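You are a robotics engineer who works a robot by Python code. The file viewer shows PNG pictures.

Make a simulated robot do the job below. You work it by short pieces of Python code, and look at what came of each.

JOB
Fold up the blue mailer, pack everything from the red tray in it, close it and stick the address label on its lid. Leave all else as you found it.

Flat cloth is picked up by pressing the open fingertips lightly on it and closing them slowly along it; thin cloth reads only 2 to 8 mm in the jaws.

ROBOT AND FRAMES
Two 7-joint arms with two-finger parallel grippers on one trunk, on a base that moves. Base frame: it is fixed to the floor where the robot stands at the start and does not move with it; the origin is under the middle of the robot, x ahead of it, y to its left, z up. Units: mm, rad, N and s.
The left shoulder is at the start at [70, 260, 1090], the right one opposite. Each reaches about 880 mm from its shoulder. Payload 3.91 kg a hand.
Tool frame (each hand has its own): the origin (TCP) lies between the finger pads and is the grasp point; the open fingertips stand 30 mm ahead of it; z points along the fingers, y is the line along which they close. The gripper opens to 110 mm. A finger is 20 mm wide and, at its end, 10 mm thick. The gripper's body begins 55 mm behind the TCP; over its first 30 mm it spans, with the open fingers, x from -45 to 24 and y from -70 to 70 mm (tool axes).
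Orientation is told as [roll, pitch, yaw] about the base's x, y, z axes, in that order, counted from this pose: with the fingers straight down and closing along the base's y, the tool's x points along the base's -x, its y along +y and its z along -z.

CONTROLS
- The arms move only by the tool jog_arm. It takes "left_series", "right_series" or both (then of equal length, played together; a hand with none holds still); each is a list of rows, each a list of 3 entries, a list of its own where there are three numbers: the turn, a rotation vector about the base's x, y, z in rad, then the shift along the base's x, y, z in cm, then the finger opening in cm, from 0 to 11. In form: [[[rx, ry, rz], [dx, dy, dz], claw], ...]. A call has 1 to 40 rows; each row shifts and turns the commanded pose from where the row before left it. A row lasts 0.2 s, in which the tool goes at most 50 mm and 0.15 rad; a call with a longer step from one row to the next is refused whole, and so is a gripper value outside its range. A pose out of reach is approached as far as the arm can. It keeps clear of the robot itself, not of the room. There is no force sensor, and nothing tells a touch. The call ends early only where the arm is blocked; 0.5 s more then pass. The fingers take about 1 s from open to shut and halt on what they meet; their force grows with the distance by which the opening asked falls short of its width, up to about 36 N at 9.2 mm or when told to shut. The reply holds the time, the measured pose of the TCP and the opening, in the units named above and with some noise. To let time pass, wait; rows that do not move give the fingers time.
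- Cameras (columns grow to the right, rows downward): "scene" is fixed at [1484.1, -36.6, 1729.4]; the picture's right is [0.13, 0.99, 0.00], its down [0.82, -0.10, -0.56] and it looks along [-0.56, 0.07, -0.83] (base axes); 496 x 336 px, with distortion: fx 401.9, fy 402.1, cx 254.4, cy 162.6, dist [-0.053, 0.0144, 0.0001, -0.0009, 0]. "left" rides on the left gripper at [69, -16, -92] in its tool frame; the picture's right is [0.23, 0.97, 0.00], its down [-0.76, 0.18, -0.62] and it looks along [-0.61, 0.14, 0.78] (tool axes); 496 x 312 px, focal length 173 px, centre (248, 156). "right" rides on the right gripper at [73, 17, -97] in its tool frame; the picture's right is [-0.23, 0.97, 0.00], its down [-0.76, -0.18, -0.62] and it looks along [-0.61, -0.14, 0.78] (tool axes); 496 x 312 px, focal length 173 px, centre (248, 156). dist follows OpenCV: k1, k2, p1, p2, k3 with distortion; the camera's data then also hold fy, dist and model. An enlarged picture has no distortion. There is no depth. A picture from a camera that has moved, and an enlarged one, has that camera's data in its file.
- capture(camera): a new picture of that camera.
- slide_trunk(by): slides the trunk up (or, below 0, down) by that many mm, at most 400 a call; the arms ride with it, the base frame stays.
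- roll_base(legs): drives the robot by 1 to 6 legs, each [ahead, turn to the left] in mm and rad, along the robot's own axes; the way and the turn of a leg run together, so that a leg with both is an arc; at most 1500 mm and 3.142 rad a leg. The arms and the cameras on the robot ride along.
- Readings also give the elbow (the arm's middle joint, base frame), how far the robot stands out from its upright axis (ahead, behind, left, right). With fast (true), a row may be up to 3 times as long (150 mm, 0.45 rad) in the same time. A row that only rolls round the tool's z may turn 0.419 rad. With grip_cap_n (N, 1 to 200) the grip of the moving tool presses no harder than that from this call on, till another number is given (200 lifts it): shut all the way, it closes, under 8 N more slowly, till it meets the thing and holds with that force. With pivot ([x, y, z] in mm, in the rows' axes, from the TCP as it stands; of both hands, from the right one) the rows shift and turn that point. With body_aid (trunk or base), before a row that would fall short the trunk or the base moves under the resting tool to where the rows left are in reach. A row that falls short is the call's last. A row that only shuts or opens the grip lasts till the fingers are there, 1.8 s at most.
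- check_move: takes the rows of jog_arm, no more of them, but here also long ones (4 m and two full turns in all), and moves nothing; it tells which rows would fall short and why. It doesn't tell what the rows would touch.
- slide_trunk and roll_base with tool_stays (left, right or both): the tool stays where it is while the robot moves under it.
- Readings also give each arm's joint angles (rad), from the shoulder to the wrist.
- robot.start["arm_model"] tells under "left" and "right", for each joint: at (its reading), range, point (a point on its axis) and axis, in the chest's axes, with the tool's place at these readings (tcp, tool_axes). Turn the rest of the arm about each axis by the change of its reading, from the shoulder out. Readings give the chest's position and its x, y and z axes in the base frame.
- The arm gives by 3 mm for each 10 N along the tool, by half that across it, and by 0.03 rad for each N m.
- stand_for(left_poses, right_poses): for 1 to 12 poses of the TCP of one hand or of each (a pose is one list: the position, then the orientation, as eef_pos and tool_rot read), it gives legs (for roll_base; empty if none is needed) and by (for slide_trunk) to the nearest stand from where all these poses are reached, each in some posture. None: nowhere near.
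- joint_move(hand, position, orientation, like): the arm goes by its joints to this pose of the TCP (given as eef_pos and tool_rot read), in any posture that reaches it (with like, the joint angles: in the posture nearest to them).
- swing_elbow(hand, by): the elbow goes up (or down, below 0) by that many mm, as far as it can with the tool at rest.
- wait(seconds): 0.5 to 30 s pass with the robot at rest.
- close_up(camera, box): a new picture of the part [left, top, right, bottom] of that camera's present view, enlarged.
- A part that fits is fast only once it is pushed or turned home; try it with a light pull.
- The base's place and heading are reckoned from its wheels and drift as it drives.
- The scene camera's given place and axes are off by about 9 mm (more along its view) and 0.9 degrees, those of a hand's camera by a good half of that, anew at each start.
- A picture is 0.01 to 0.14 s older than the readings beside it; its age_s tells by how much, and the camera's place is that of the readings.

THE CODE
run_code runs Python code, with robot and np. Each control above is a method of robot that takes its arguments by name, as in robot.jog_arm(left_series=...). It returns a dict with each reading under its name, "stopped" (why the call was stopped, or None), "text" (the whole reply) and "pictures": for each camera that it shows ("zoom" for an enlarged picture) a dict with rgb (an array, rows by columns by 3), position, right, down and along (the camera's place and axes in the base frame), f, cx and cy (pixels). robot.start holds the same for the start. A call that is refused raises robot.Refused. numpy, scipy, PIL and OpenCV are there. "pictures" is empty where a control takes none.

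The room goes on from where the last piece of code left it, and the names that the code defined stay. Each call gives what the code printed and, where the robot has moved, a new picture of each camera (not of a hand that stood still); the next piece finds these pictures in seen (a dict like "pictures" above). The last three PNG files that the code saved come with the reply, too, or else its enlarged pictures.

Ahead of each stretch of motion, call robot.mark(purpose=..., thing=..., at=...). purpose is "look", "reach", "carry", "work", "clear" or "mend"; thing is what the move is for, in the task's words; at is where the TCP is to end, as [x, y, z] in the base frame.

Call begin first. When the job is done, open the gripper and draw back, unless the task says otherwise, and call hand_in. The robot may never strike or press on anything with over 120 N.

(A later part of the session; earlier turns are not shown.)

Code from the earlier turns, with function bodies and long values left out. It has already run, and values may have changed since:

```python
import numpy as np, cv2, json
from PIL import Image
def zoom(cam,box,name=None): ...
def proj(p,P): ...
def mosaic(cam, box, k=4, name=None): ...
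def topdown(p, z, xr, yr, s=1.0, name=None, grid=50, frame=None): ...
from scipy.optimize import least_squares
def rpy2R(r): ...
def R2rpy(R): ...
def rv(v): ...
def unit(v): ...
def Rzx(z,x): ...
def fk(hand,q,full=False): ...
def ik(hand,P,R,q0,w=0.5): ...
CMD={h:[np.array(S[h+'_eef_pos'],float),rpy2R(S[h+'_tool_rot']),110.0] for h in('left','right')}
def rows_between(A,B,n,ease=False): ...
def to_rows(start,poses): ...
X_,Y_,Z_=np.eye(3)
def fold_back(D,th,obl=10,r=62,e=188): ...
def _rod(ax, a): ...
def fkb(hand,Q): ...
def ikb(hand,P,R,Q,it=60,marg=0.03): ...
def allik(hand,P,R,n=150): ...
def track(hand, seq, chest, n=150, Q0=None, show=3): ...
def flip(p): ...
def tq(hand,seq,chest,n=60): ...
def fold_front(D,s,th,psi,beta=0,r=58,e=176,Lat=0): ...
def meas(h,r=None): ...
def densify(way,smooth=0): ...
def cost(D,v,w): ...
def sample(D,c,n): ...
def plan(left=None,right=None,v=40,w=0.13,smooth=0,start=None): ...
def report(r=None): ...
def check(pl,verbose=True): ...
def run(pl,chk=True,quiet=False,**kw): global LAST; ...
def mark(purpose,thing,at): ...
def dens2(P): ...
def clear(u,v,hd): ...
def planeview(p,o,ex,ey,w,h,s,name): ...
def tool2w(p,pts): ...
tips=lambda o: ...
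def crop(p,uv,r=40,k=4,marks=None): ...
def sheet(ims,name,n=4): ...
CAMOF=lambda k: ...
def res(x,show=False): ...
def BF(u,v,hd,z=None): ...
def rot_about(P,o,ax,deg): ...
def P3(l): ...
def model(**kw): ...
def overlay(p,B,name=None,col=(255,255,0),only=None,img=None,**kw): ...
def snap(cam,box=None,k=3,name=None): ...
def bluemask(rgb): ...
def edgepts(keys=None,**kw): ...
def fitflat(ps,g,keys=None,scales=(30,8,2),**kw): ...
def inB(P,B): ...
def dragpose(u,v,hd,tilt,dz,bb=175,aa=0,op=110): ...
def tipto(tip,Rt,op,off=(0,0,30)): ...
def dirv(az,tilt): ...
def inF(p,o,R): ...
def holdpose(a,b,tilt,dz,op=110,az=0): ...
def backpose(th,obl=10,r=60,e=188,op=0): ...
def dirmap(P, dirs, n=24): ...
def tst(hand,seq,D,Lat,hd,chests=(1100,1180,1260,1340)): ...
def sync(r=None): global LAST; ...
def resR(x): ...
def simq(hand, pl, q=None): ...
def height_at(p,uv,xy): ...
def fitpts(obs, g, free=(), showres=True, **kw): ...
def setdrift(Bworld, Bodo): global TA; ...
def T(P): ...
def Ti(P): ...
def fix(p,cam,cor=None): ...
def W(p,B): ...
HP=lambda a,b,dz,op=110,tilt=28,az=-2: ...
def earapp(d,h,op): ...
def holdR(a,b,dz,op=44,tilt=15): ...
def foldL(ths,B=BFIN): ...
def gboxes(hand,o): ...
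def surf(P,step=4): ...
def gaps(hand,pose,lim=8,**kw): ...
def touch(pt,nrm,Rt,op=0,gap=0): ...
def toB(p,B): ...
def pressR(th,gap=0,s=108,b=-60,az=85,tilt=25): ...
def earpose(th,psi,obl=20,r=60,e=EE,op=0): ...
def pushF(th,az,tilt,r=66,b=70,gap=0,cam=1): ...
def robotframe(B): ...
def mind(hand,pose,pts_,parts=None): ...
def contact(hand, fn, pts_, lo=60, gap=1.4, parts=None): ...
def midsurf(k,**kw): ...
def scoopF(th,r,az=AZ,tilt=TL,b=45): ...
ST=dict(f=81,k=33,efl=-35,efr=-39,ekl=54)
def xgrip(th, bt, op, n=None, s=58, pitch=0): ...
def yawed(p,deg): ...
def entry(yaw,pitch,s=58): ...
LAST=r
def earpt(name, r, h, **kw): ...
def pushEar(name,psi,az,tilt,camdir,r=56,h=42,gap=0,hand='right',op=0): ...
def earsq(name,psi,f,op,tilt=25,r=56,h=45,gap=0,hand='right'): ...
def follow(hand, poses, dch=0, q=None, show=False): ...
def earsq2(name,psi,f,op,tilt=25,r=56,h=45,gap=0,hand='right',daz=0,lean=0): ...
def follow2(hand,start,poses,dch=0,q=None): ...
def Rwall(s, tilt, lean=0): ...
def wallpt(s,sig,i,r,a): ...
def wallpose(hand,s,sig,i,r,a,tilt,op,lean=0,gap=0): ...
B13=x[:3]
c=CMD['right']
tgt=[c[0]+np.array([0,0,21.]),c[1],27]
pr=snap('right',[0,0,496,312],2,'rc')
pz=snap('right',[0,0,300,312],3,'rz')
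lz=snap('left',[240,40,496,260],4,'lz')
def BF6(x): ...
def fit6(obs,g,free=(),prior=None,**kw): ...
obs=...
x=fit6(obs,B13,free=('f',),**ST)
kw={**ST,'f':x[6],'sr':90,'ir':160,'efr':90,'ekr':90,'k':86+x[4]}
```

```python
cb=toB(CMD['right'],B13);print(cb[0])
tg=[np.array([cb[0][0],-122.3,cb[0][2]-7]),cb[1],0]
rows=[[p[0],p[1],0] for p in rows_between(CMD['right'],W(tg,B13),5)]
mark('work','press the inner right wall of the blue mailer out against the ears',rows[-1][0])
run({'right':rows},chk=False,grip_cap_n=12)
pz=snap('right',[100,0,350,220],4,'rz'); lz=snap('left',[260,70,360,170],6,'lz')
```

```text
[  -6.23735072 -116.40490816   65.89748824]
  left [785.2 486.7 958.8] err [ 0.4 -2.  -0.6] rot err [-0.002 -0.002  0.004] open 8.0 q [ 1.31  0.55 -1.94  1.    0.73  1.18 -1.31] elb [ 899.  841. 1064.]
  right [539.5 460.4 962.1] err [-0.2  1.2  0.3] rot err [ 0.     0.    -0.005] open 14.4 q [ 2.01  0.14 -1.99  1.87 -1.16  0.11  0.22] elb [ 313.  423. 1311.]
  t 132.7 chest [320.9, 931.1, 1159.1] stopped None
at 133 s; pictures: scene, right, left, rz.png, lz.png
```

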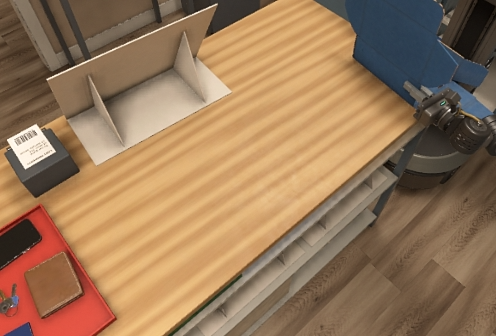

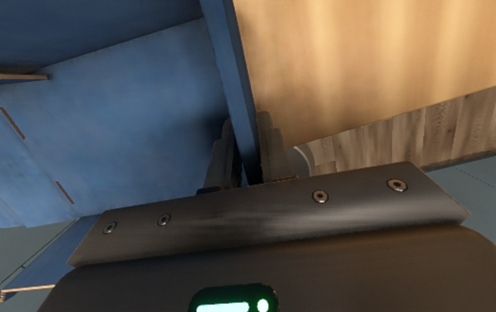

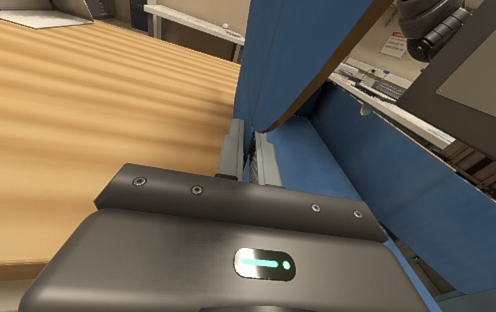

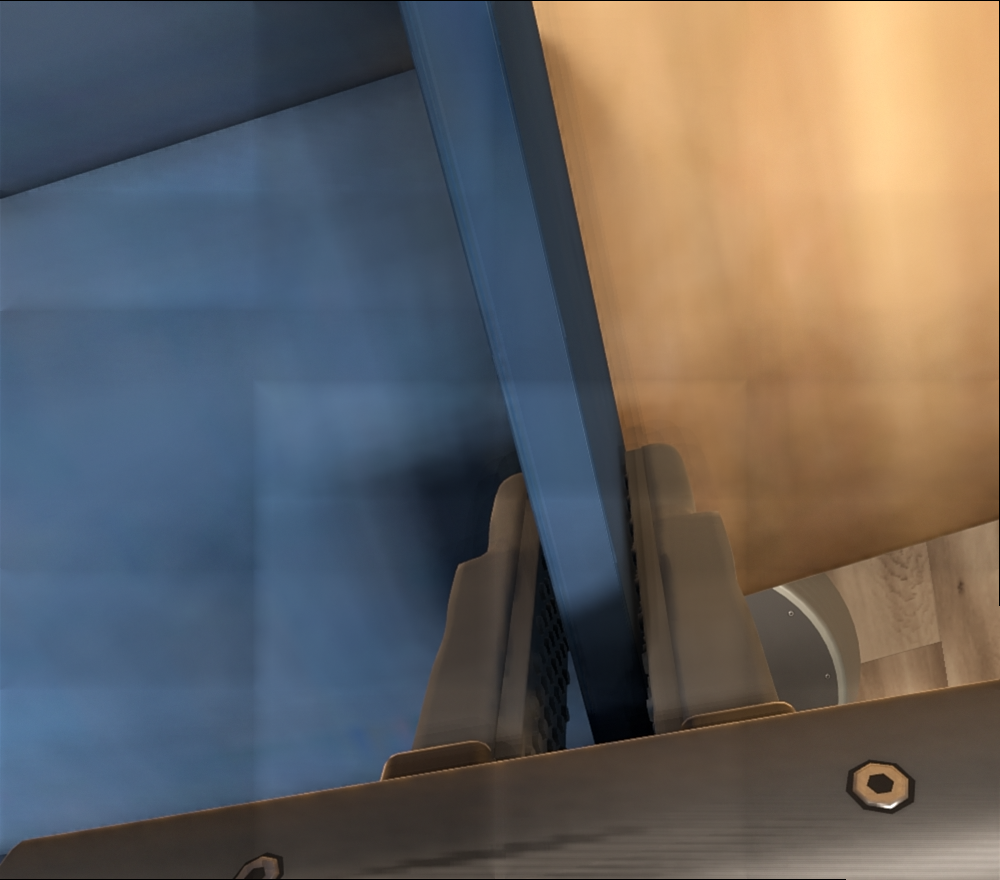

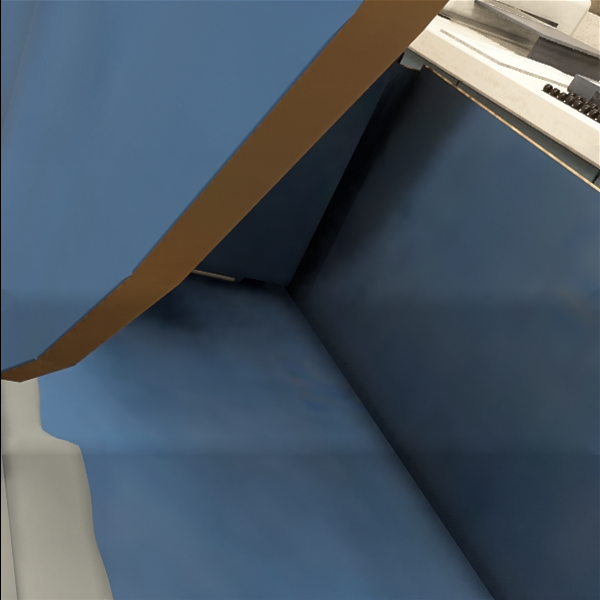

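```python
r=robot.capture(camera='right');print(r['text']);LAST=r if 'right_opening' in r else LAST
pz=snap('right',[0,0,300,312],3,'rz'); lz=snap('left',[240,40,496,260],4,'lz')
l2=zoom('left',[280,100,330,135],'l2')
```

```text
taken
at 133 s; pictures: rz.png, lz.png, l2.png
```

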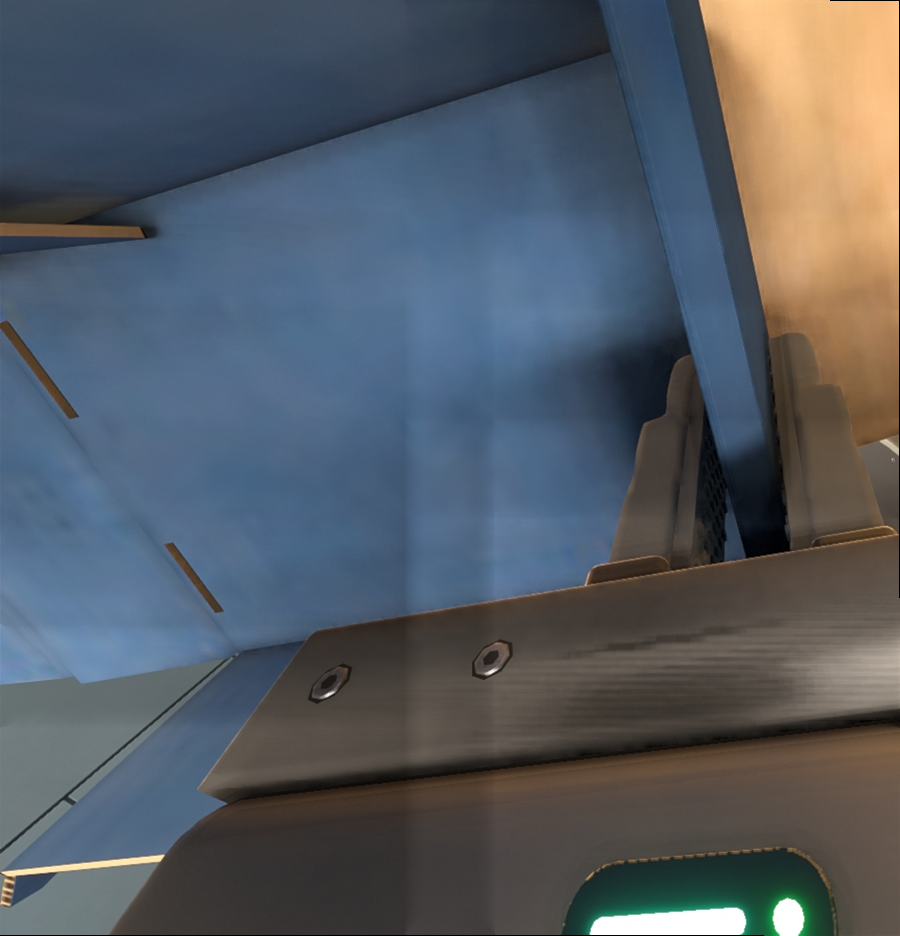

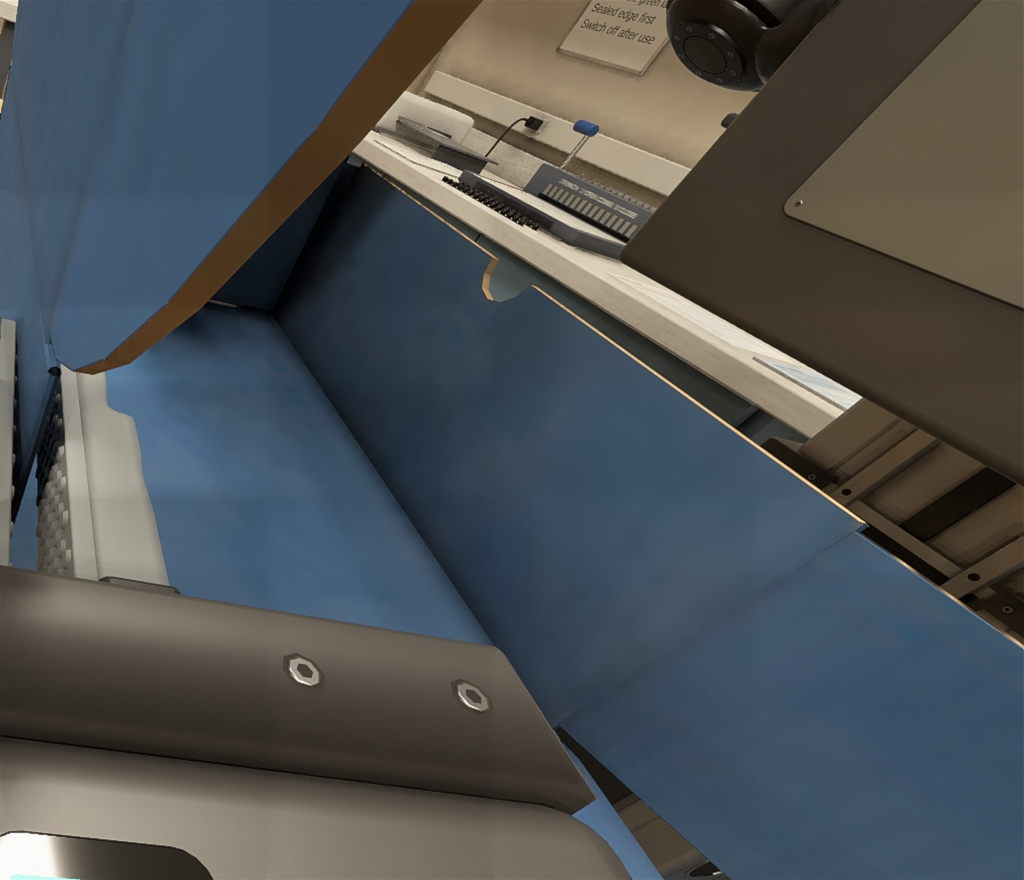

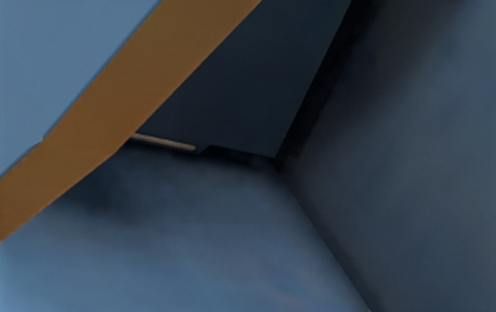

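```python
obs=[(pz,(26.5,119.5),(73,417)),(pz,(60,119.5),(4,323)),(pz,(-26.5,119.5),(169,544)),(pz,(-60,119.5),(218,611)),(pz,(-81,123),(238,652)),(pz,('front',2),(5,873)),
(lz,(-81,123),(556,728)),(lz,('front',2),(864,523)),(lz,('front',3),(530,287)),(lz,('front',5),(493,258)),(lz,('front',6),(363,165))]
x=fit6(obs,B13,free=('f',),**ST);X6=x
o,R=BF6(x);m=meas('right');print('TCP in box',((m[0]-o)@R).round(1),'tip',((m[0]+m[1][:,2]*30-o)@R).round(1));print((R.T@m[1]).round(3))
kw={**ST,'f':x[6],'sr':90,'ir':174,'efr':90,'ekr':90,'k':86+x[4]}
overlay(lz,BF6(x),'lz_o',**kw);overlay(pz,BF6(x),'rz_o',**kw);None
```

```text
fit (u,v,hd,dz,pitch(front up),roll(left up)) [816.1  74.7 -97.3   4.1   4.3   0.   82. ] ('f',) res [  1.   1.  -1.   0.   0.   1.   2.   3.   4.   2.  -5.   9. -11.   5.
  -0.   1.   0.  -0.  -0.   2.  -1.   1.]
TCP in box [ -13.7 -120.8   54.3] tip [  -5.3 -120.8   25.5]
[[ 0.96   0.002  0.28 ]
 [ 0.002 -1.    -0.   ]
 [ 0.28   0.001 -0.96 ]]
at 133 s; pictures: lz_o.png, rz_o.png
```

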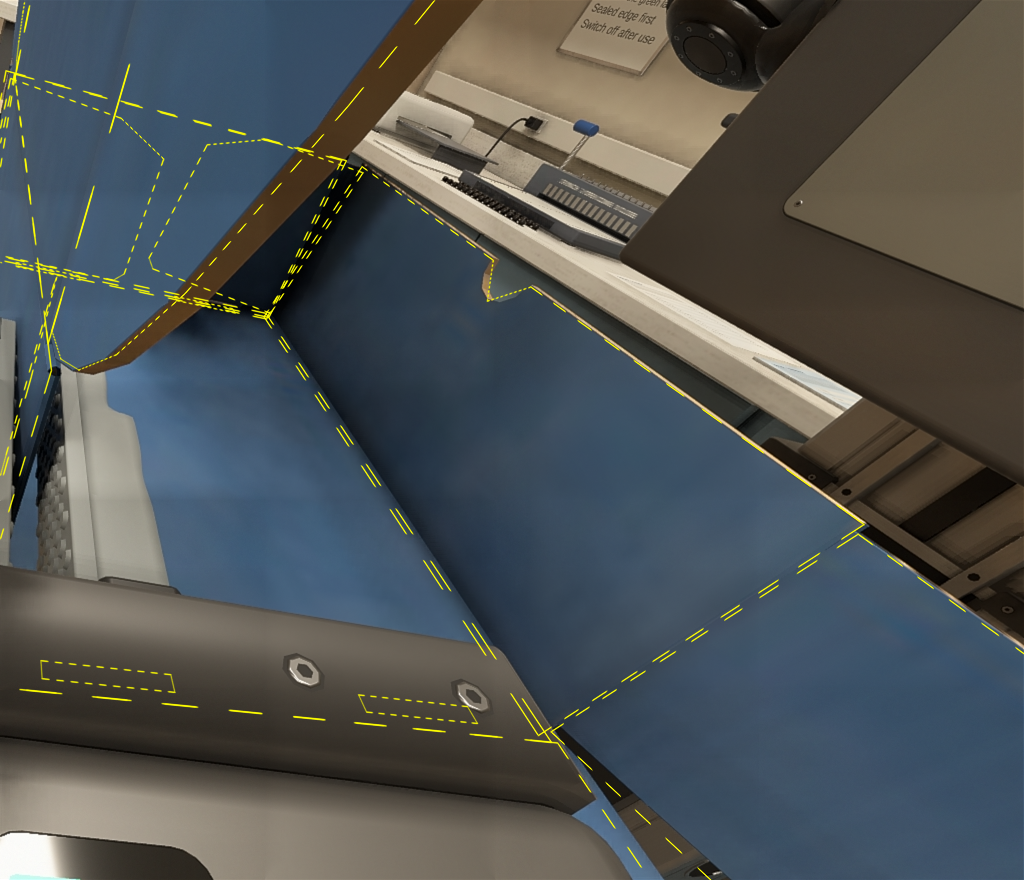

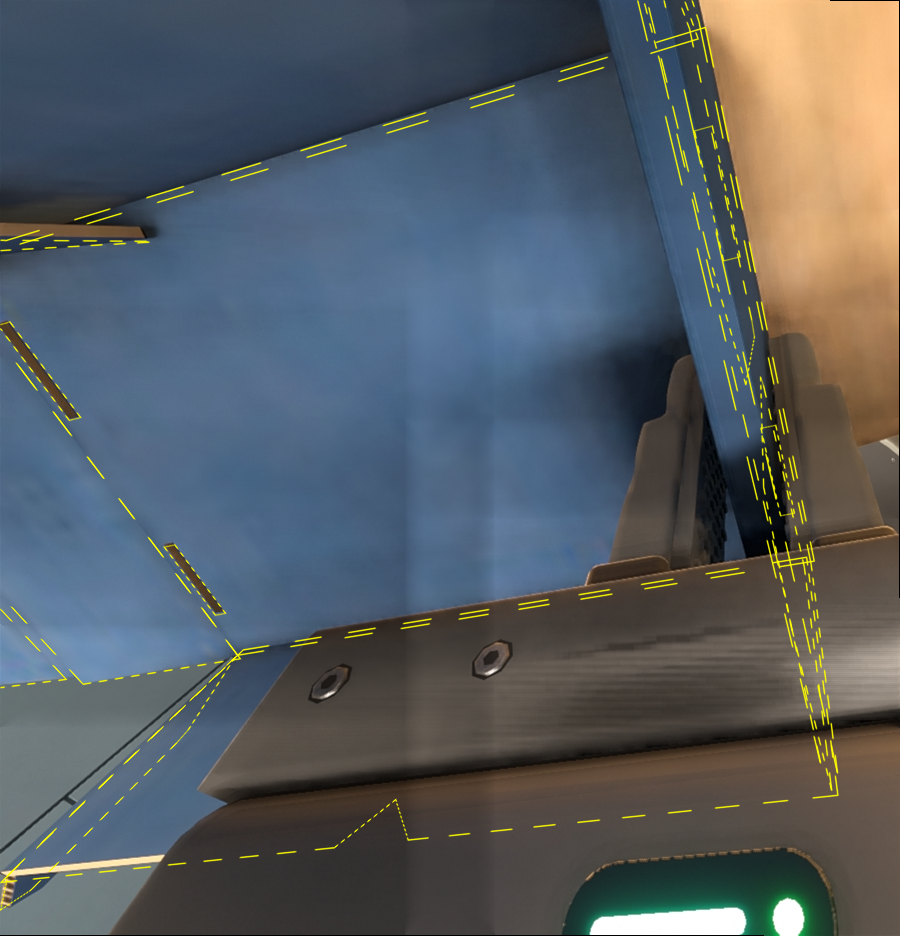

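```python
cb=toB(CMD['right'],B13)
tg=[cb[0]+np.array([0,-1.5,-3]),cb[1],0]
rows=[[p[0],p[1],0] for p in rows_between(CMD['right'],W(tg,B13),3)]
mark('work','press the inner right wall of the blue mailer out against the ears',rows[-1][0])
r=run({'right':rows},chk=False,grip_cap_n=36);print(r['text'])
l2=zoom('left',[280,100,330,135],'l2');pz=snap('right',[100,0,350,220],4,'rz')
```

```text
left [786.8 487.7 959.9] err [ 2.  -1.   0.5] rot err [-0.002 -0.005  0.002] open 8.0 q [ 1.32  0.55 -1.94  1.    0.73  1.19 -1.31] elb [ 899.  841. 1064.]
  right [538.1 461.  960. ] err [-0.2  2.6  1.2] rot err [-0.005  0.002 -0.003] open 8.2 q [ 2.01  0.14 -1.99  1.88 -1.16  0.1   0.22] elb [ 313.  425. 1310.]
  t 133.6 chest [320.8, 931.4, 1159.2] stopped None
time: 133.6
left_eef_pos: [786.8, 487.7, 959.9]
left_tool_rot: [1.523, 1.505, 1.969]
left_opening: 8.0
left_joint angles: [1.316, 0.553, -1.944, 1.002, 0.728, 1.187, -1.309]
left_elbow: [898.9, 841.4, 1063.8]
right_eef_pos: [538.1, 461.0, 960.0]
right_tool_rot: [0.004, 0.213, 2.066]
right_opening: 8.2
right_joint angles: [2.007, 0.143, -1.988, 1.878, -1.162, 0.103, 0.225]
right_elbow: [313.2, 425.3, 1310.1]
right joints allow a turn about the tool's z of: [2.793, -3.316]
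trunk travel left (down, up): [-670.0, 270.0]
robot x, y, heading: [319.3, 928.8, -0.989]
stands out: [701.0, 284.0, 511.0, 356.0]
chest position: [320.8, 931.4, 1159.2]
chest axes: [[0.5508, -0.8346, 0.0005], [0.8346, 0.5508, 0.0], [-0.0003, 0.0004, 1.0]]
at 134 s; pictures: scene, right, l2.png, rz.png
```

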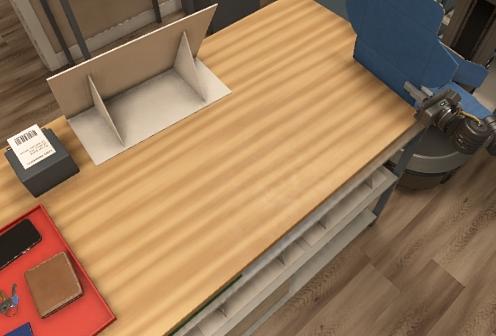

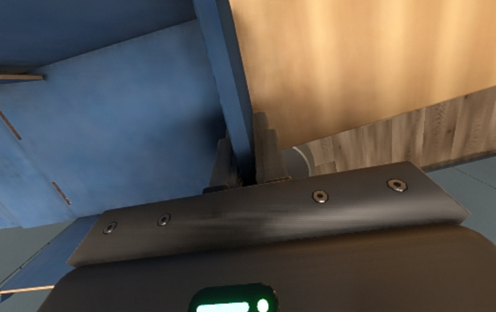

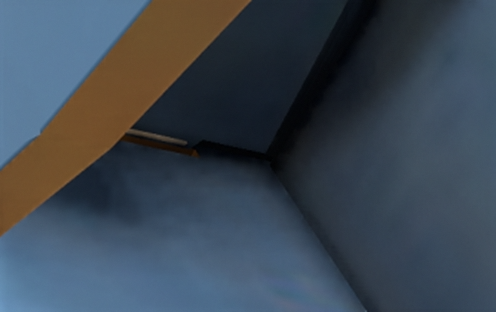

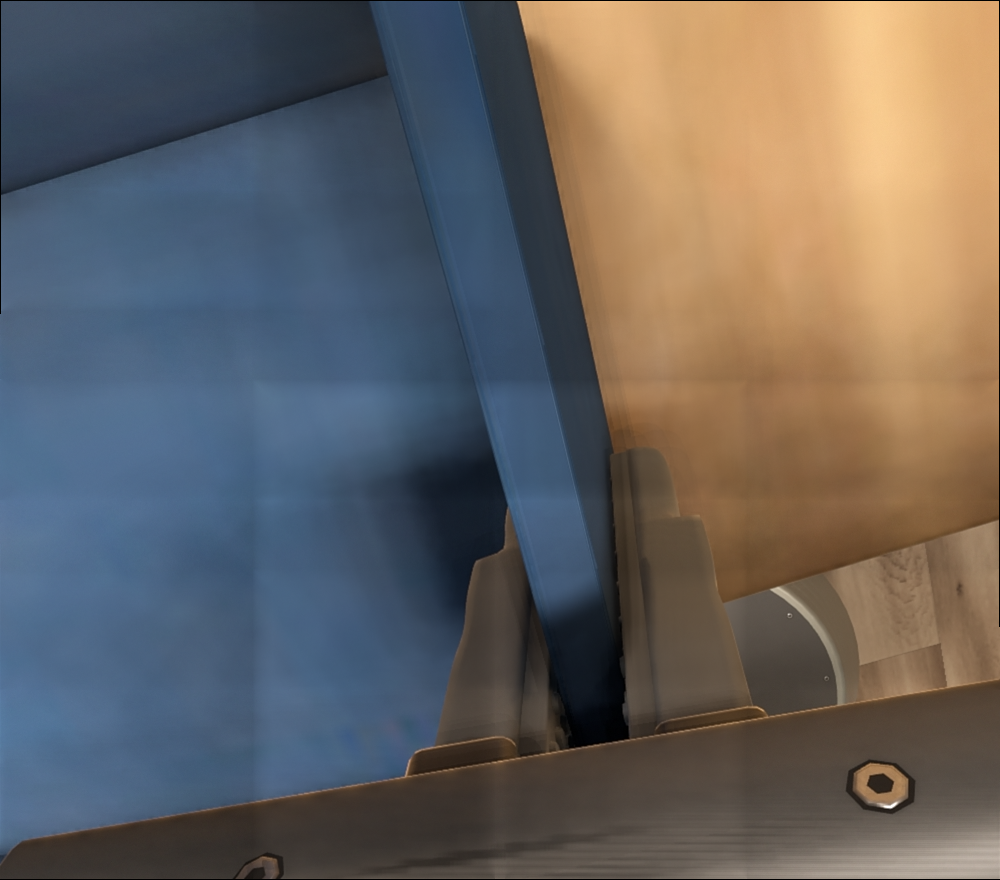

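```python
cb=toB(CMD['right'],B13)
tg=[cb[0]+np.array([0,0,-15]),cb[1],0]
rows=[[p[0],p[1],0] for p in rows_between(CMD['right'],W(tg,B13),4)]
mark('work','press the right wall of the blue mailer down so its tabs click',rows[-1][0])
r=run({'right':rows},chk=False,grip_cap_n=9)
print([l for l in r['text'].split('\n') if not l.startswith(('left_','right_','chest','time'))])
l2=zoom('left',[280,100,330,135],'l2');pz=snap('right',[100,0,350,220],4,'rz')
```

```text
left [784.8 488.4 959.4] err [-0.  -0.3 -0. ] rot err [-0.02  -0.009  0.005] open 8.2 q [ 1.31  0.55 -1.94  1.    0.74  1.19 -1.32] elb [ 899.  844. 1064.]
  right [538.6 462.3 951.4] err [0.3 3.9 7.6] rot err [-0.003  0.001 -0.007] open 9.3 q [ 1.98  0.14 -2.    1.87 -1.16  0.08  0.23] elb [ 314.  422. 1301.]
  t 134.8 chest [319.1, 931.9, 1161.2] stopped None
["right joints allow a turn about the tool's z of: [2.793, -3.316]", 'trunk travel left (down, up): [-670.0, 270.0]', 'robot x, y, heading: [319.3, 928.8, -0.989]', 'stands out: [700.0, 284.0, 511.0, 355.0]']
at 135 s; pictures: scene, right, l2.png, rz.png
```

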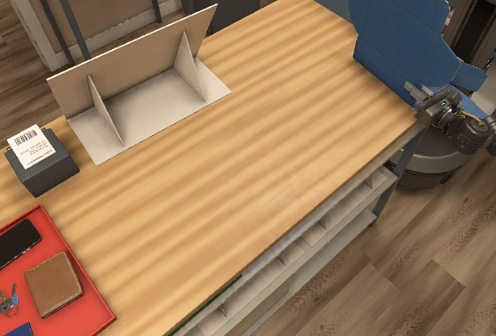

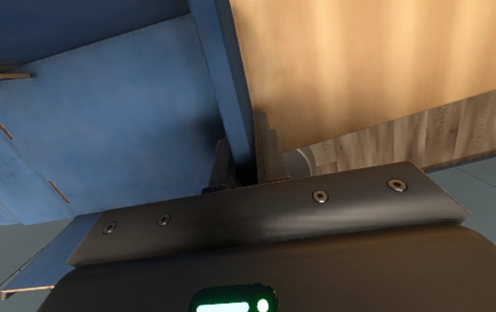

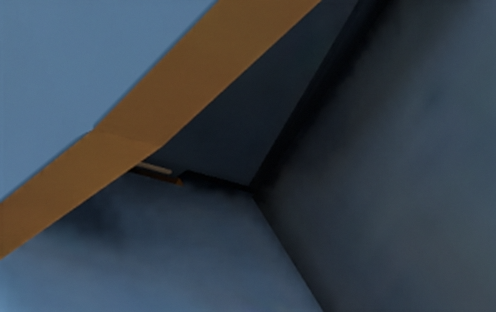

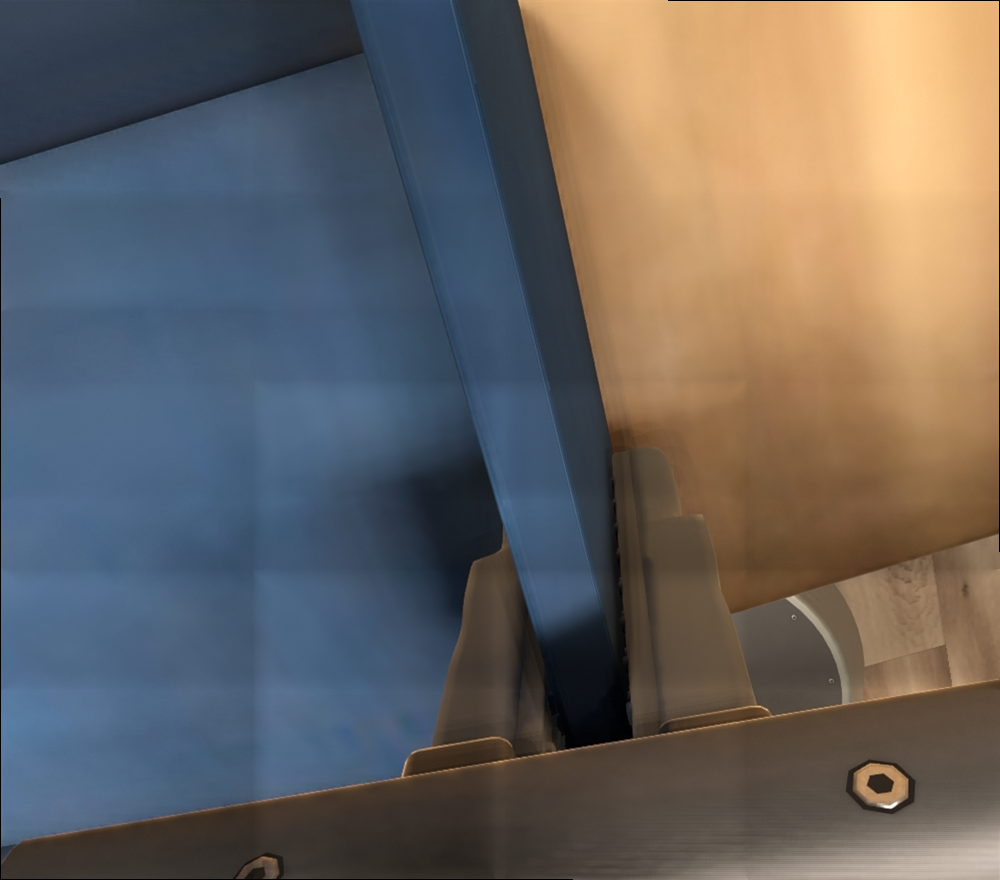

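```python
cb=toB(CMD['right'],B13);print(cb[0])
tg=[cb[0]+np.array([1,0,-9]),cb[1],0]
rows=[[p[0],p[1],0] for p in rows_between(CMD['right'],W(tg,B13),4)]
mark('work','press the top of the right wall of the blue mailer down so its tabs click',rows[-1][0])
r=run({'right':rows},chk=False,grip_cap_n=5)
print([l for l in r['text'].split('\n') if not l.startswith(('left_','right_','chest','time'))]);print(toB(meas('right'),B13)[0])
l2=zoom('left',[280,100,330,135],'l2');pz=snap('right',[100,0,350,220],4,'rz')
```

```text
[  -6.23735072 -123.8          40.89748824]
  left [786.1 488.6 959.8] err [ 1.3 -0.1  0.4] rot err [-0.019 -0.007  0.005] open 8.2 q [ 1.31  0.55 -1.94  1.    0.74  1.19 -1.32] elb [ 899.  844. 1064.]
  right [537.9 461.7 940. ] err [-0.9  4.1  5.2] rot err [-0.001  0.001 -0.007] open 9.5 q [ 1.96  0.14 -2.    1.87 -1.15  0.06  0.22] elb [ 317.  415. 1293.]
  t 135.9 chest [319.6, 930.8, 1160.6] stopped None
["right joints allow a turn about the tool's z of: [2.793, -3.316]", 'trunk travel left (down, up): [-670.0, 270.0]', 'robot x, y, heading: [319.3, 928.8, -0.989]', 'stands out: [701.0, 284.0, 510.0, 354.0]']
[  -9.32045142 -122.6373642    37.11859121]
at 136 s; pictures: scene, right, l2.png, rz.png
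```

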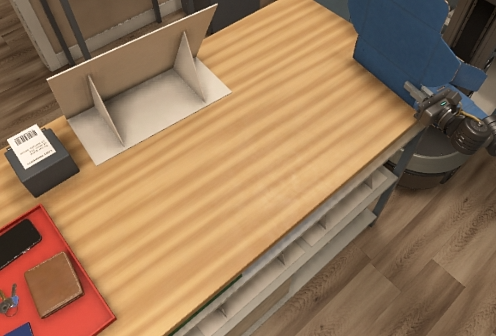

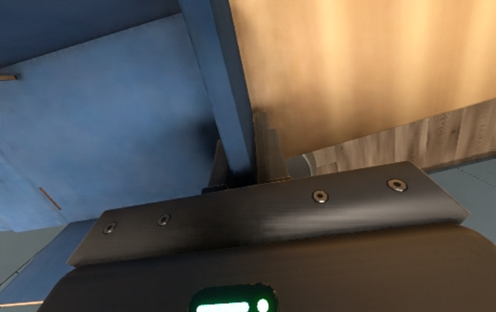

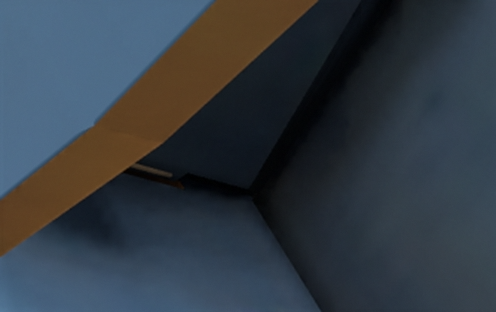

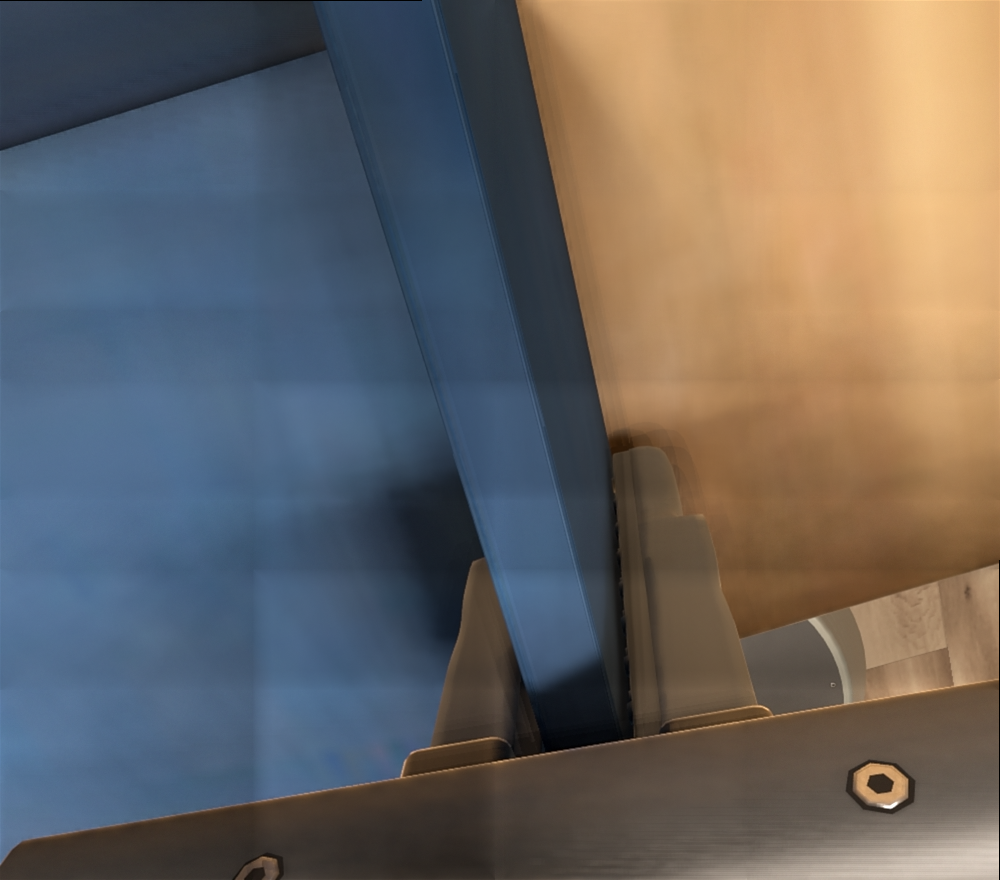

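```python
def avgzoom(cam,box,n=6,name='az',gam=0.55,k=2):
    ims=[]
    for i in range(n):
        p=robot.close_up(camera=cam,box=box)['pictures']['zoom'];ims.append(p['rgb'].astype(float))
    im=np.mean(ims,0);p=dict(p);p['rgb']=im.astype(np.uint8)
    out=(255*(im/np.percentile(im,99.5)).clip(0,1)**gam).astype(np.uint8)
    Image.fromarray(cv2.resize(out,None,fx=k,fy=k,interpolation=cv2.INTER_CUBIC)).save(name+'.png');return p
a1=avgzoom('left',[285,108,315,127],name='a1');a2=avgzoom('left',[305,70,350,105],name='a2');a3=avgzoom('right',[160,0,280,76],name='a3')
```

```text
at 136 s; pictures: a1.png, a2.png, a3.png
```

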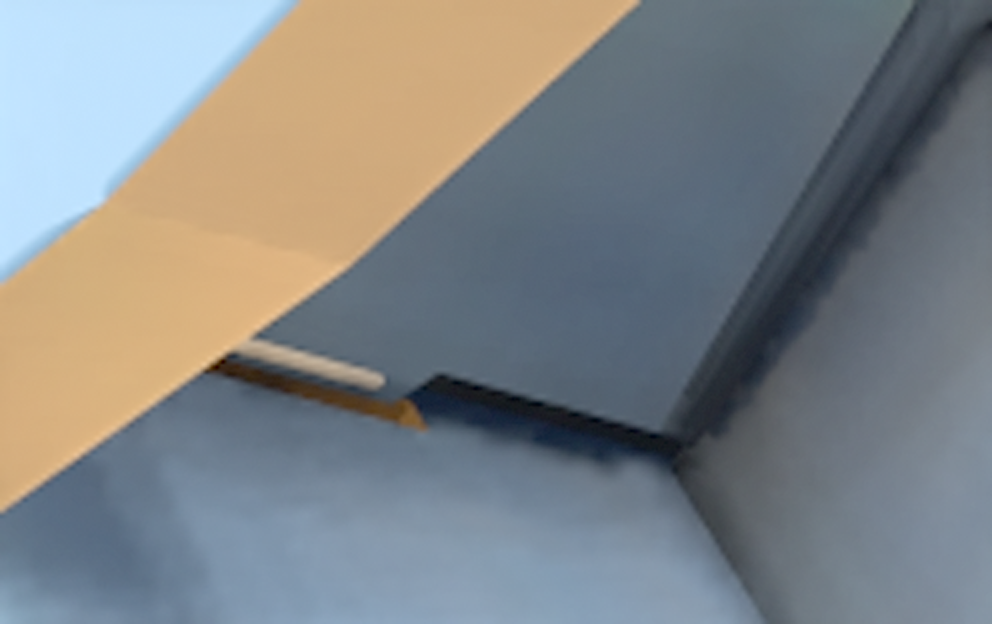

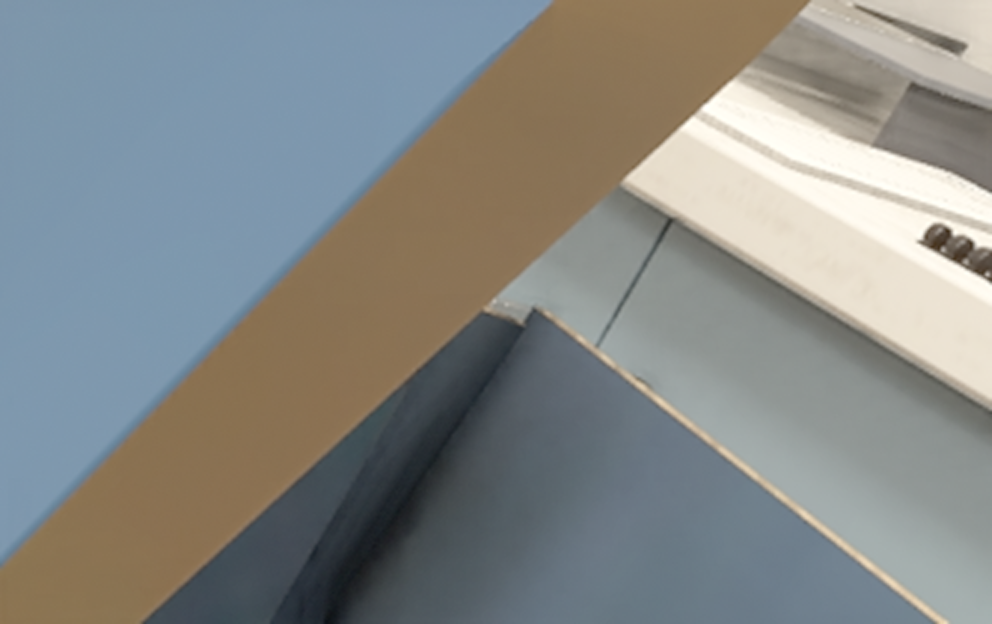

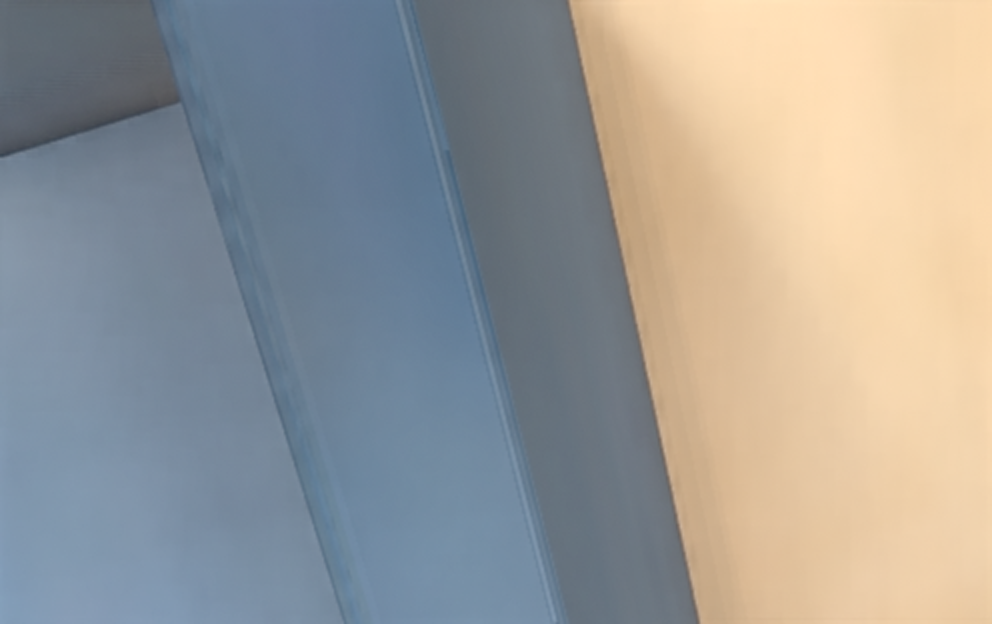

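```python
cb=toB(CMD['right'],B13);print(cb[0])
tg=[cb[0]+np.array([1,0,-7]),cb[1],0]
rows=[[p[0],p[1],0] for p in rows_between(CMD['right'],W(tg,B13),3)]
mark('work','press the top of the right wall of the blue mailer down so its tabs click',rows[-1][0])
r=run({'right':rows},chk=False)
print([l for l in r['text'].split('\n') if not l.startswith(('left_','right_','chest','time'))]);print(toB(meas('right'),B13)[0])
a1=avgzoom('left',[285,108,315,127],name='a1');pz=snap('right',[100,0,350,220],4,'rz')
```

```text
[  -5.23735072 -123.8          31.89748824]
  left [785.7 490.1 960.2] err [0.9 1.4 0.8] rot err [-0.012 -0.004  0.009] open 7.9 q [ 1.31  0.55 -1.94  1.    0.73  1.19 -1.31] elb [ 899.  844. 1064.]
  right [539.4 460.9 938.2] err [ 0.1  4.2 10.4] rot err [ 0.004  0.003 -0.001] open 9.4 q [ 1.96  0.14 -2.    1.86 -1.15  0.07  0.21] elb [ 314.  418. 1294.]
  t 136.7 chest [319.5, 932.6, 1160.4] stopped None
["right joints allow a turn about the tool's z of: [2.793, -3.316]", 'trunk travel left (down, up): [-670.0, 270.0]', 'robot x, y, heading: [319.3, 928.8, -0.989]', 'stands out: [700.0, 284.0, 511.0, 354.0]']
[  -7.90206079 -121.70025801   35.31859121]
at 137 s; pictures: scene, a1.png, rz.png
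```

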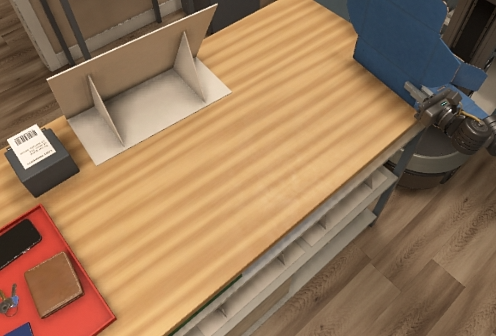

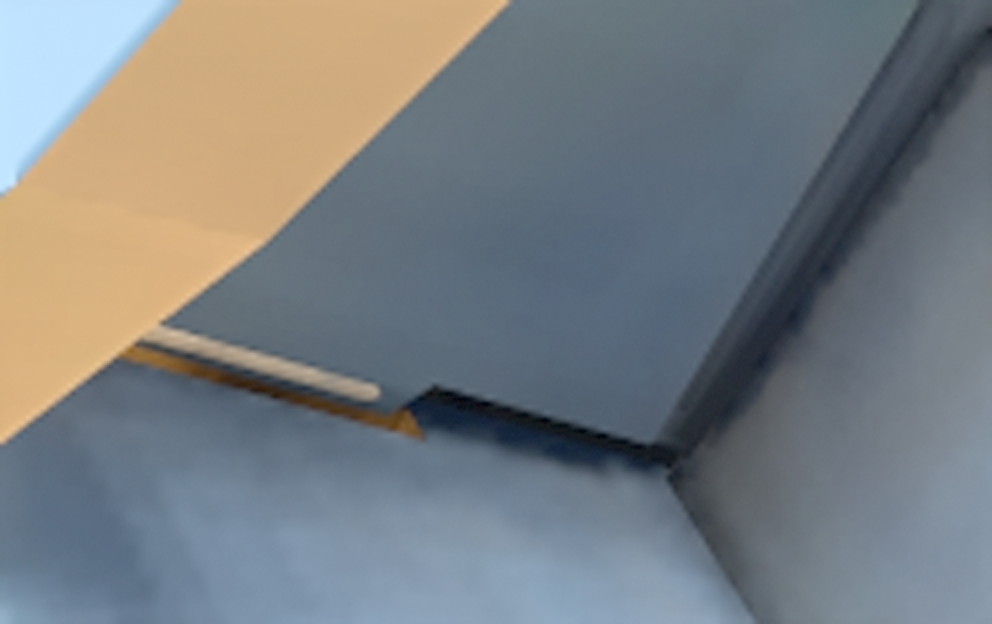

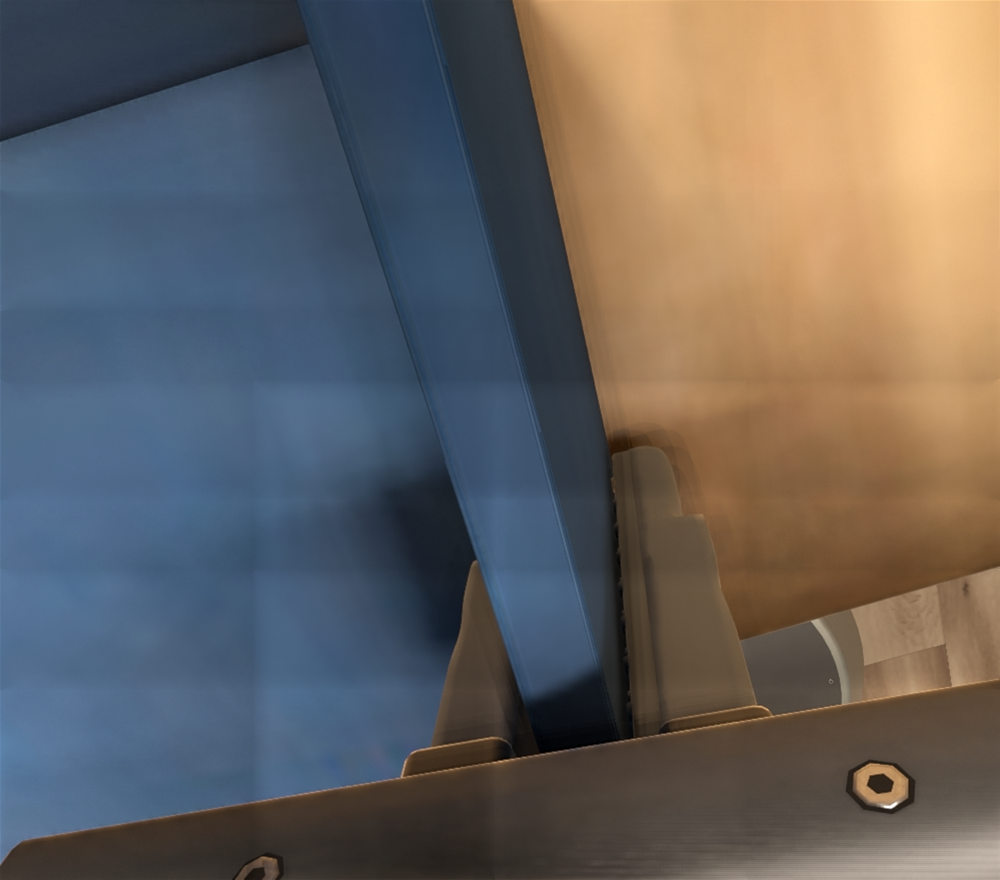

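```python
pz=snap('right',[0,0,300,312],3,'rz'); lz=snap('left',[240,40,496,260],4,'lz')
print(toB(meas('left'),B13))
```

```text
[array([ 83.86200828, 108.72475285,  57.31859121]), array([[ 5.77560161e-02, -9.97363681e-01, -4.39309767e-02],
       [-9.69635634e-04,  4.39483697e-02, -9.99033333e-01],
       [ 9.98330257e-01,  5.77427823e-02,  1.57120338e-03]]), 7.9]
at 137 s; pictures: rz.png, lz.png
```

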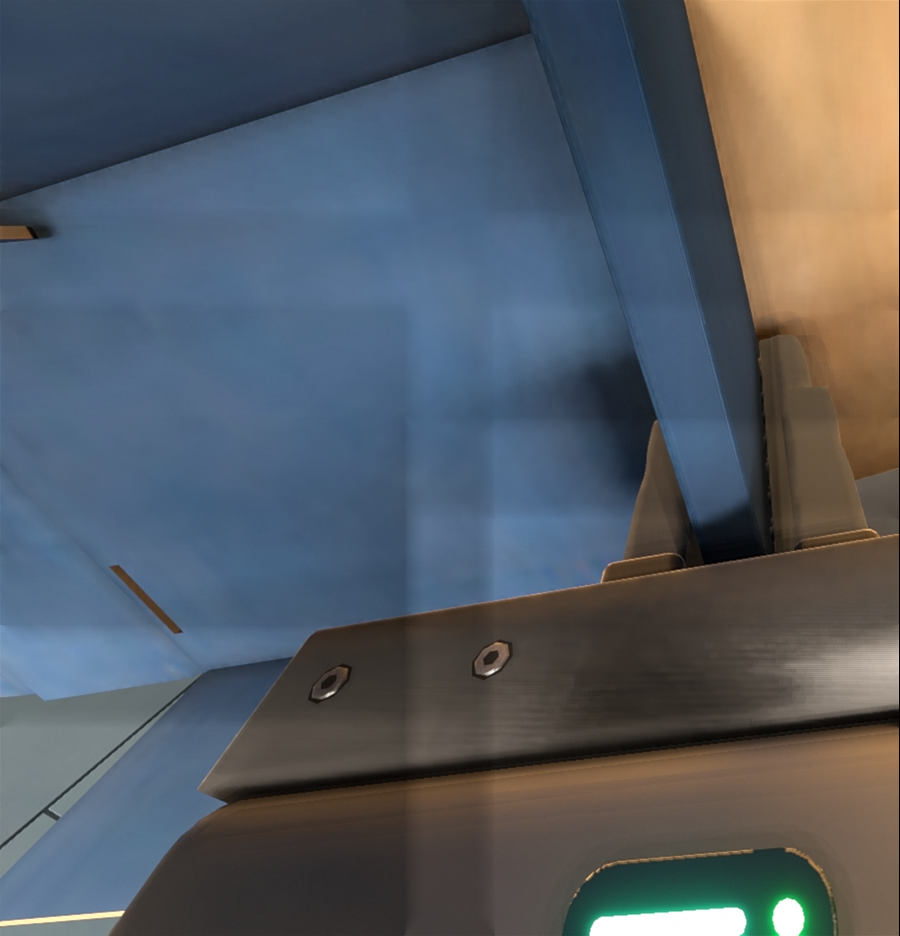

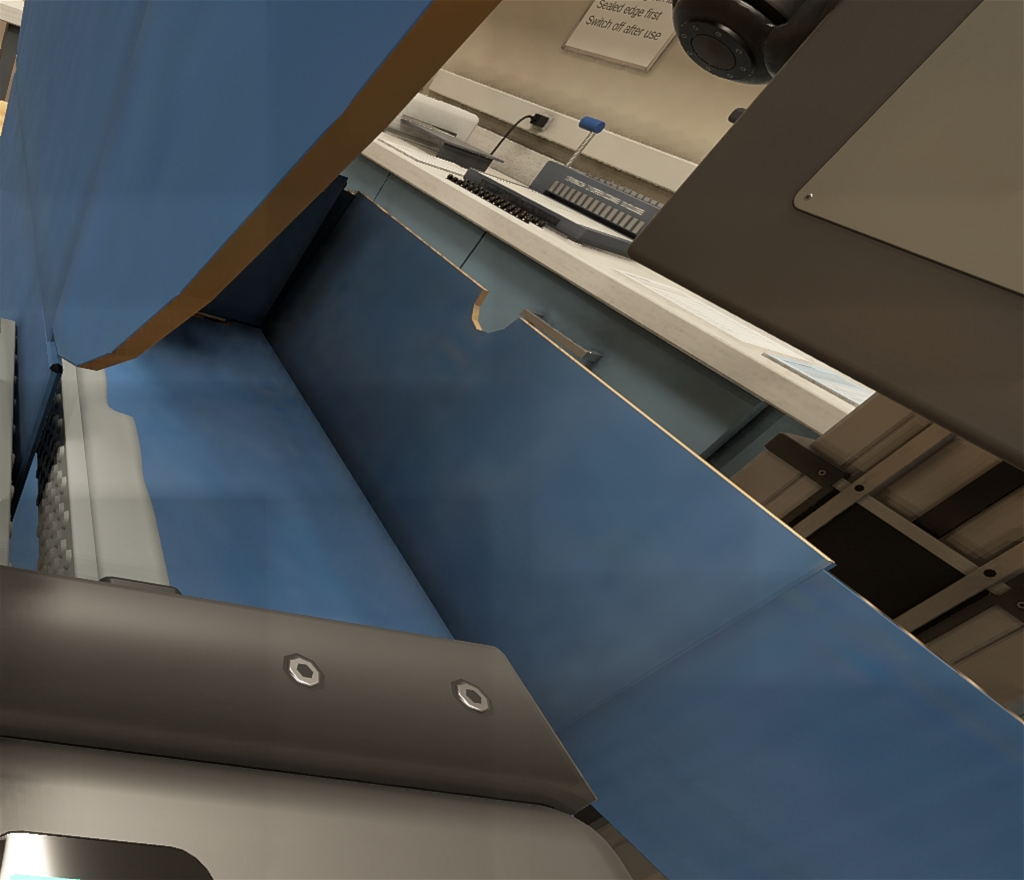

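```python
obs=[(pz,(-26.5,119.5),(114,567)),(pz,(-60,119.5),(178,632)),(pz,(-81,123),(204,671)),(pz,(-83,209.5),(46,699)),
(lz,('front',2),(833,566)),(lz,('front',3),(520,316)),(lz,('front',5),(484,290)),(lz,('front',6),(357,193)),(a1 and fix(a1,'left'),(-60,-117),(425/2,437/2))]
x=fit6(obs,B13,free=('f',),prior=lambda x:np.array([x[3],x[4],x[5]])*np.array([1,2,2]),**ST);X6=x
o,R=BF6(x);m=meas('right');print('TCP in box',((m[0]-o)@R).round(1),'tip',((m[0]+m[1][:,2]*30-o)@R).round(1));print((R.T@m[1]).round(3))
B14=x[:3];ST.update(f=x[6],sr=90,ir=180,efr=90,ekr=90)
overlay(lz,BF6(x),'lz_o',**ST);overlay(pz,BF6(x),'rz_o',**ST);print(toB(CMD['left'],B14))
```

```text
fit (u,v,hd,dz,pitch(front up),roll(left up)) [ 8.188e+02  7.450e+01 -9.770e+01  7.000e-01 -2.000e-01 -5.000e-01
  8.380e+01] ('f',) res [-1.  0.  0.  2.  3.  1. -3. -0. -2.  1.  1.  1.  1. -1.  3. -5. -1.  1.
  1. -0. -1.]
TCP in box [  -9.1 -123.8   33.6] tip [  -3.1 -123.5    4.2]
[[ 0.98   0.011  0.2  ]
 [ 0.009 -1.     0.01 ]
 [ 0.2   -0.008 -0.98 ]]
[array([ 80.56818798, 106.62238793,  56.52847139]), array([[ 6.96981747e-02, -9.96730336e-01, -4.08754517e-02],
       [-2.85132737e-03,  4.07758811e-02, -9.99164249e-01],
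       [ 9.97564050e-01,  6.97564737e-02,  1.11022302e-16]]), np.float64(0.0)]
at 137 s; pictures: lz_o.png, rz_o.png
```

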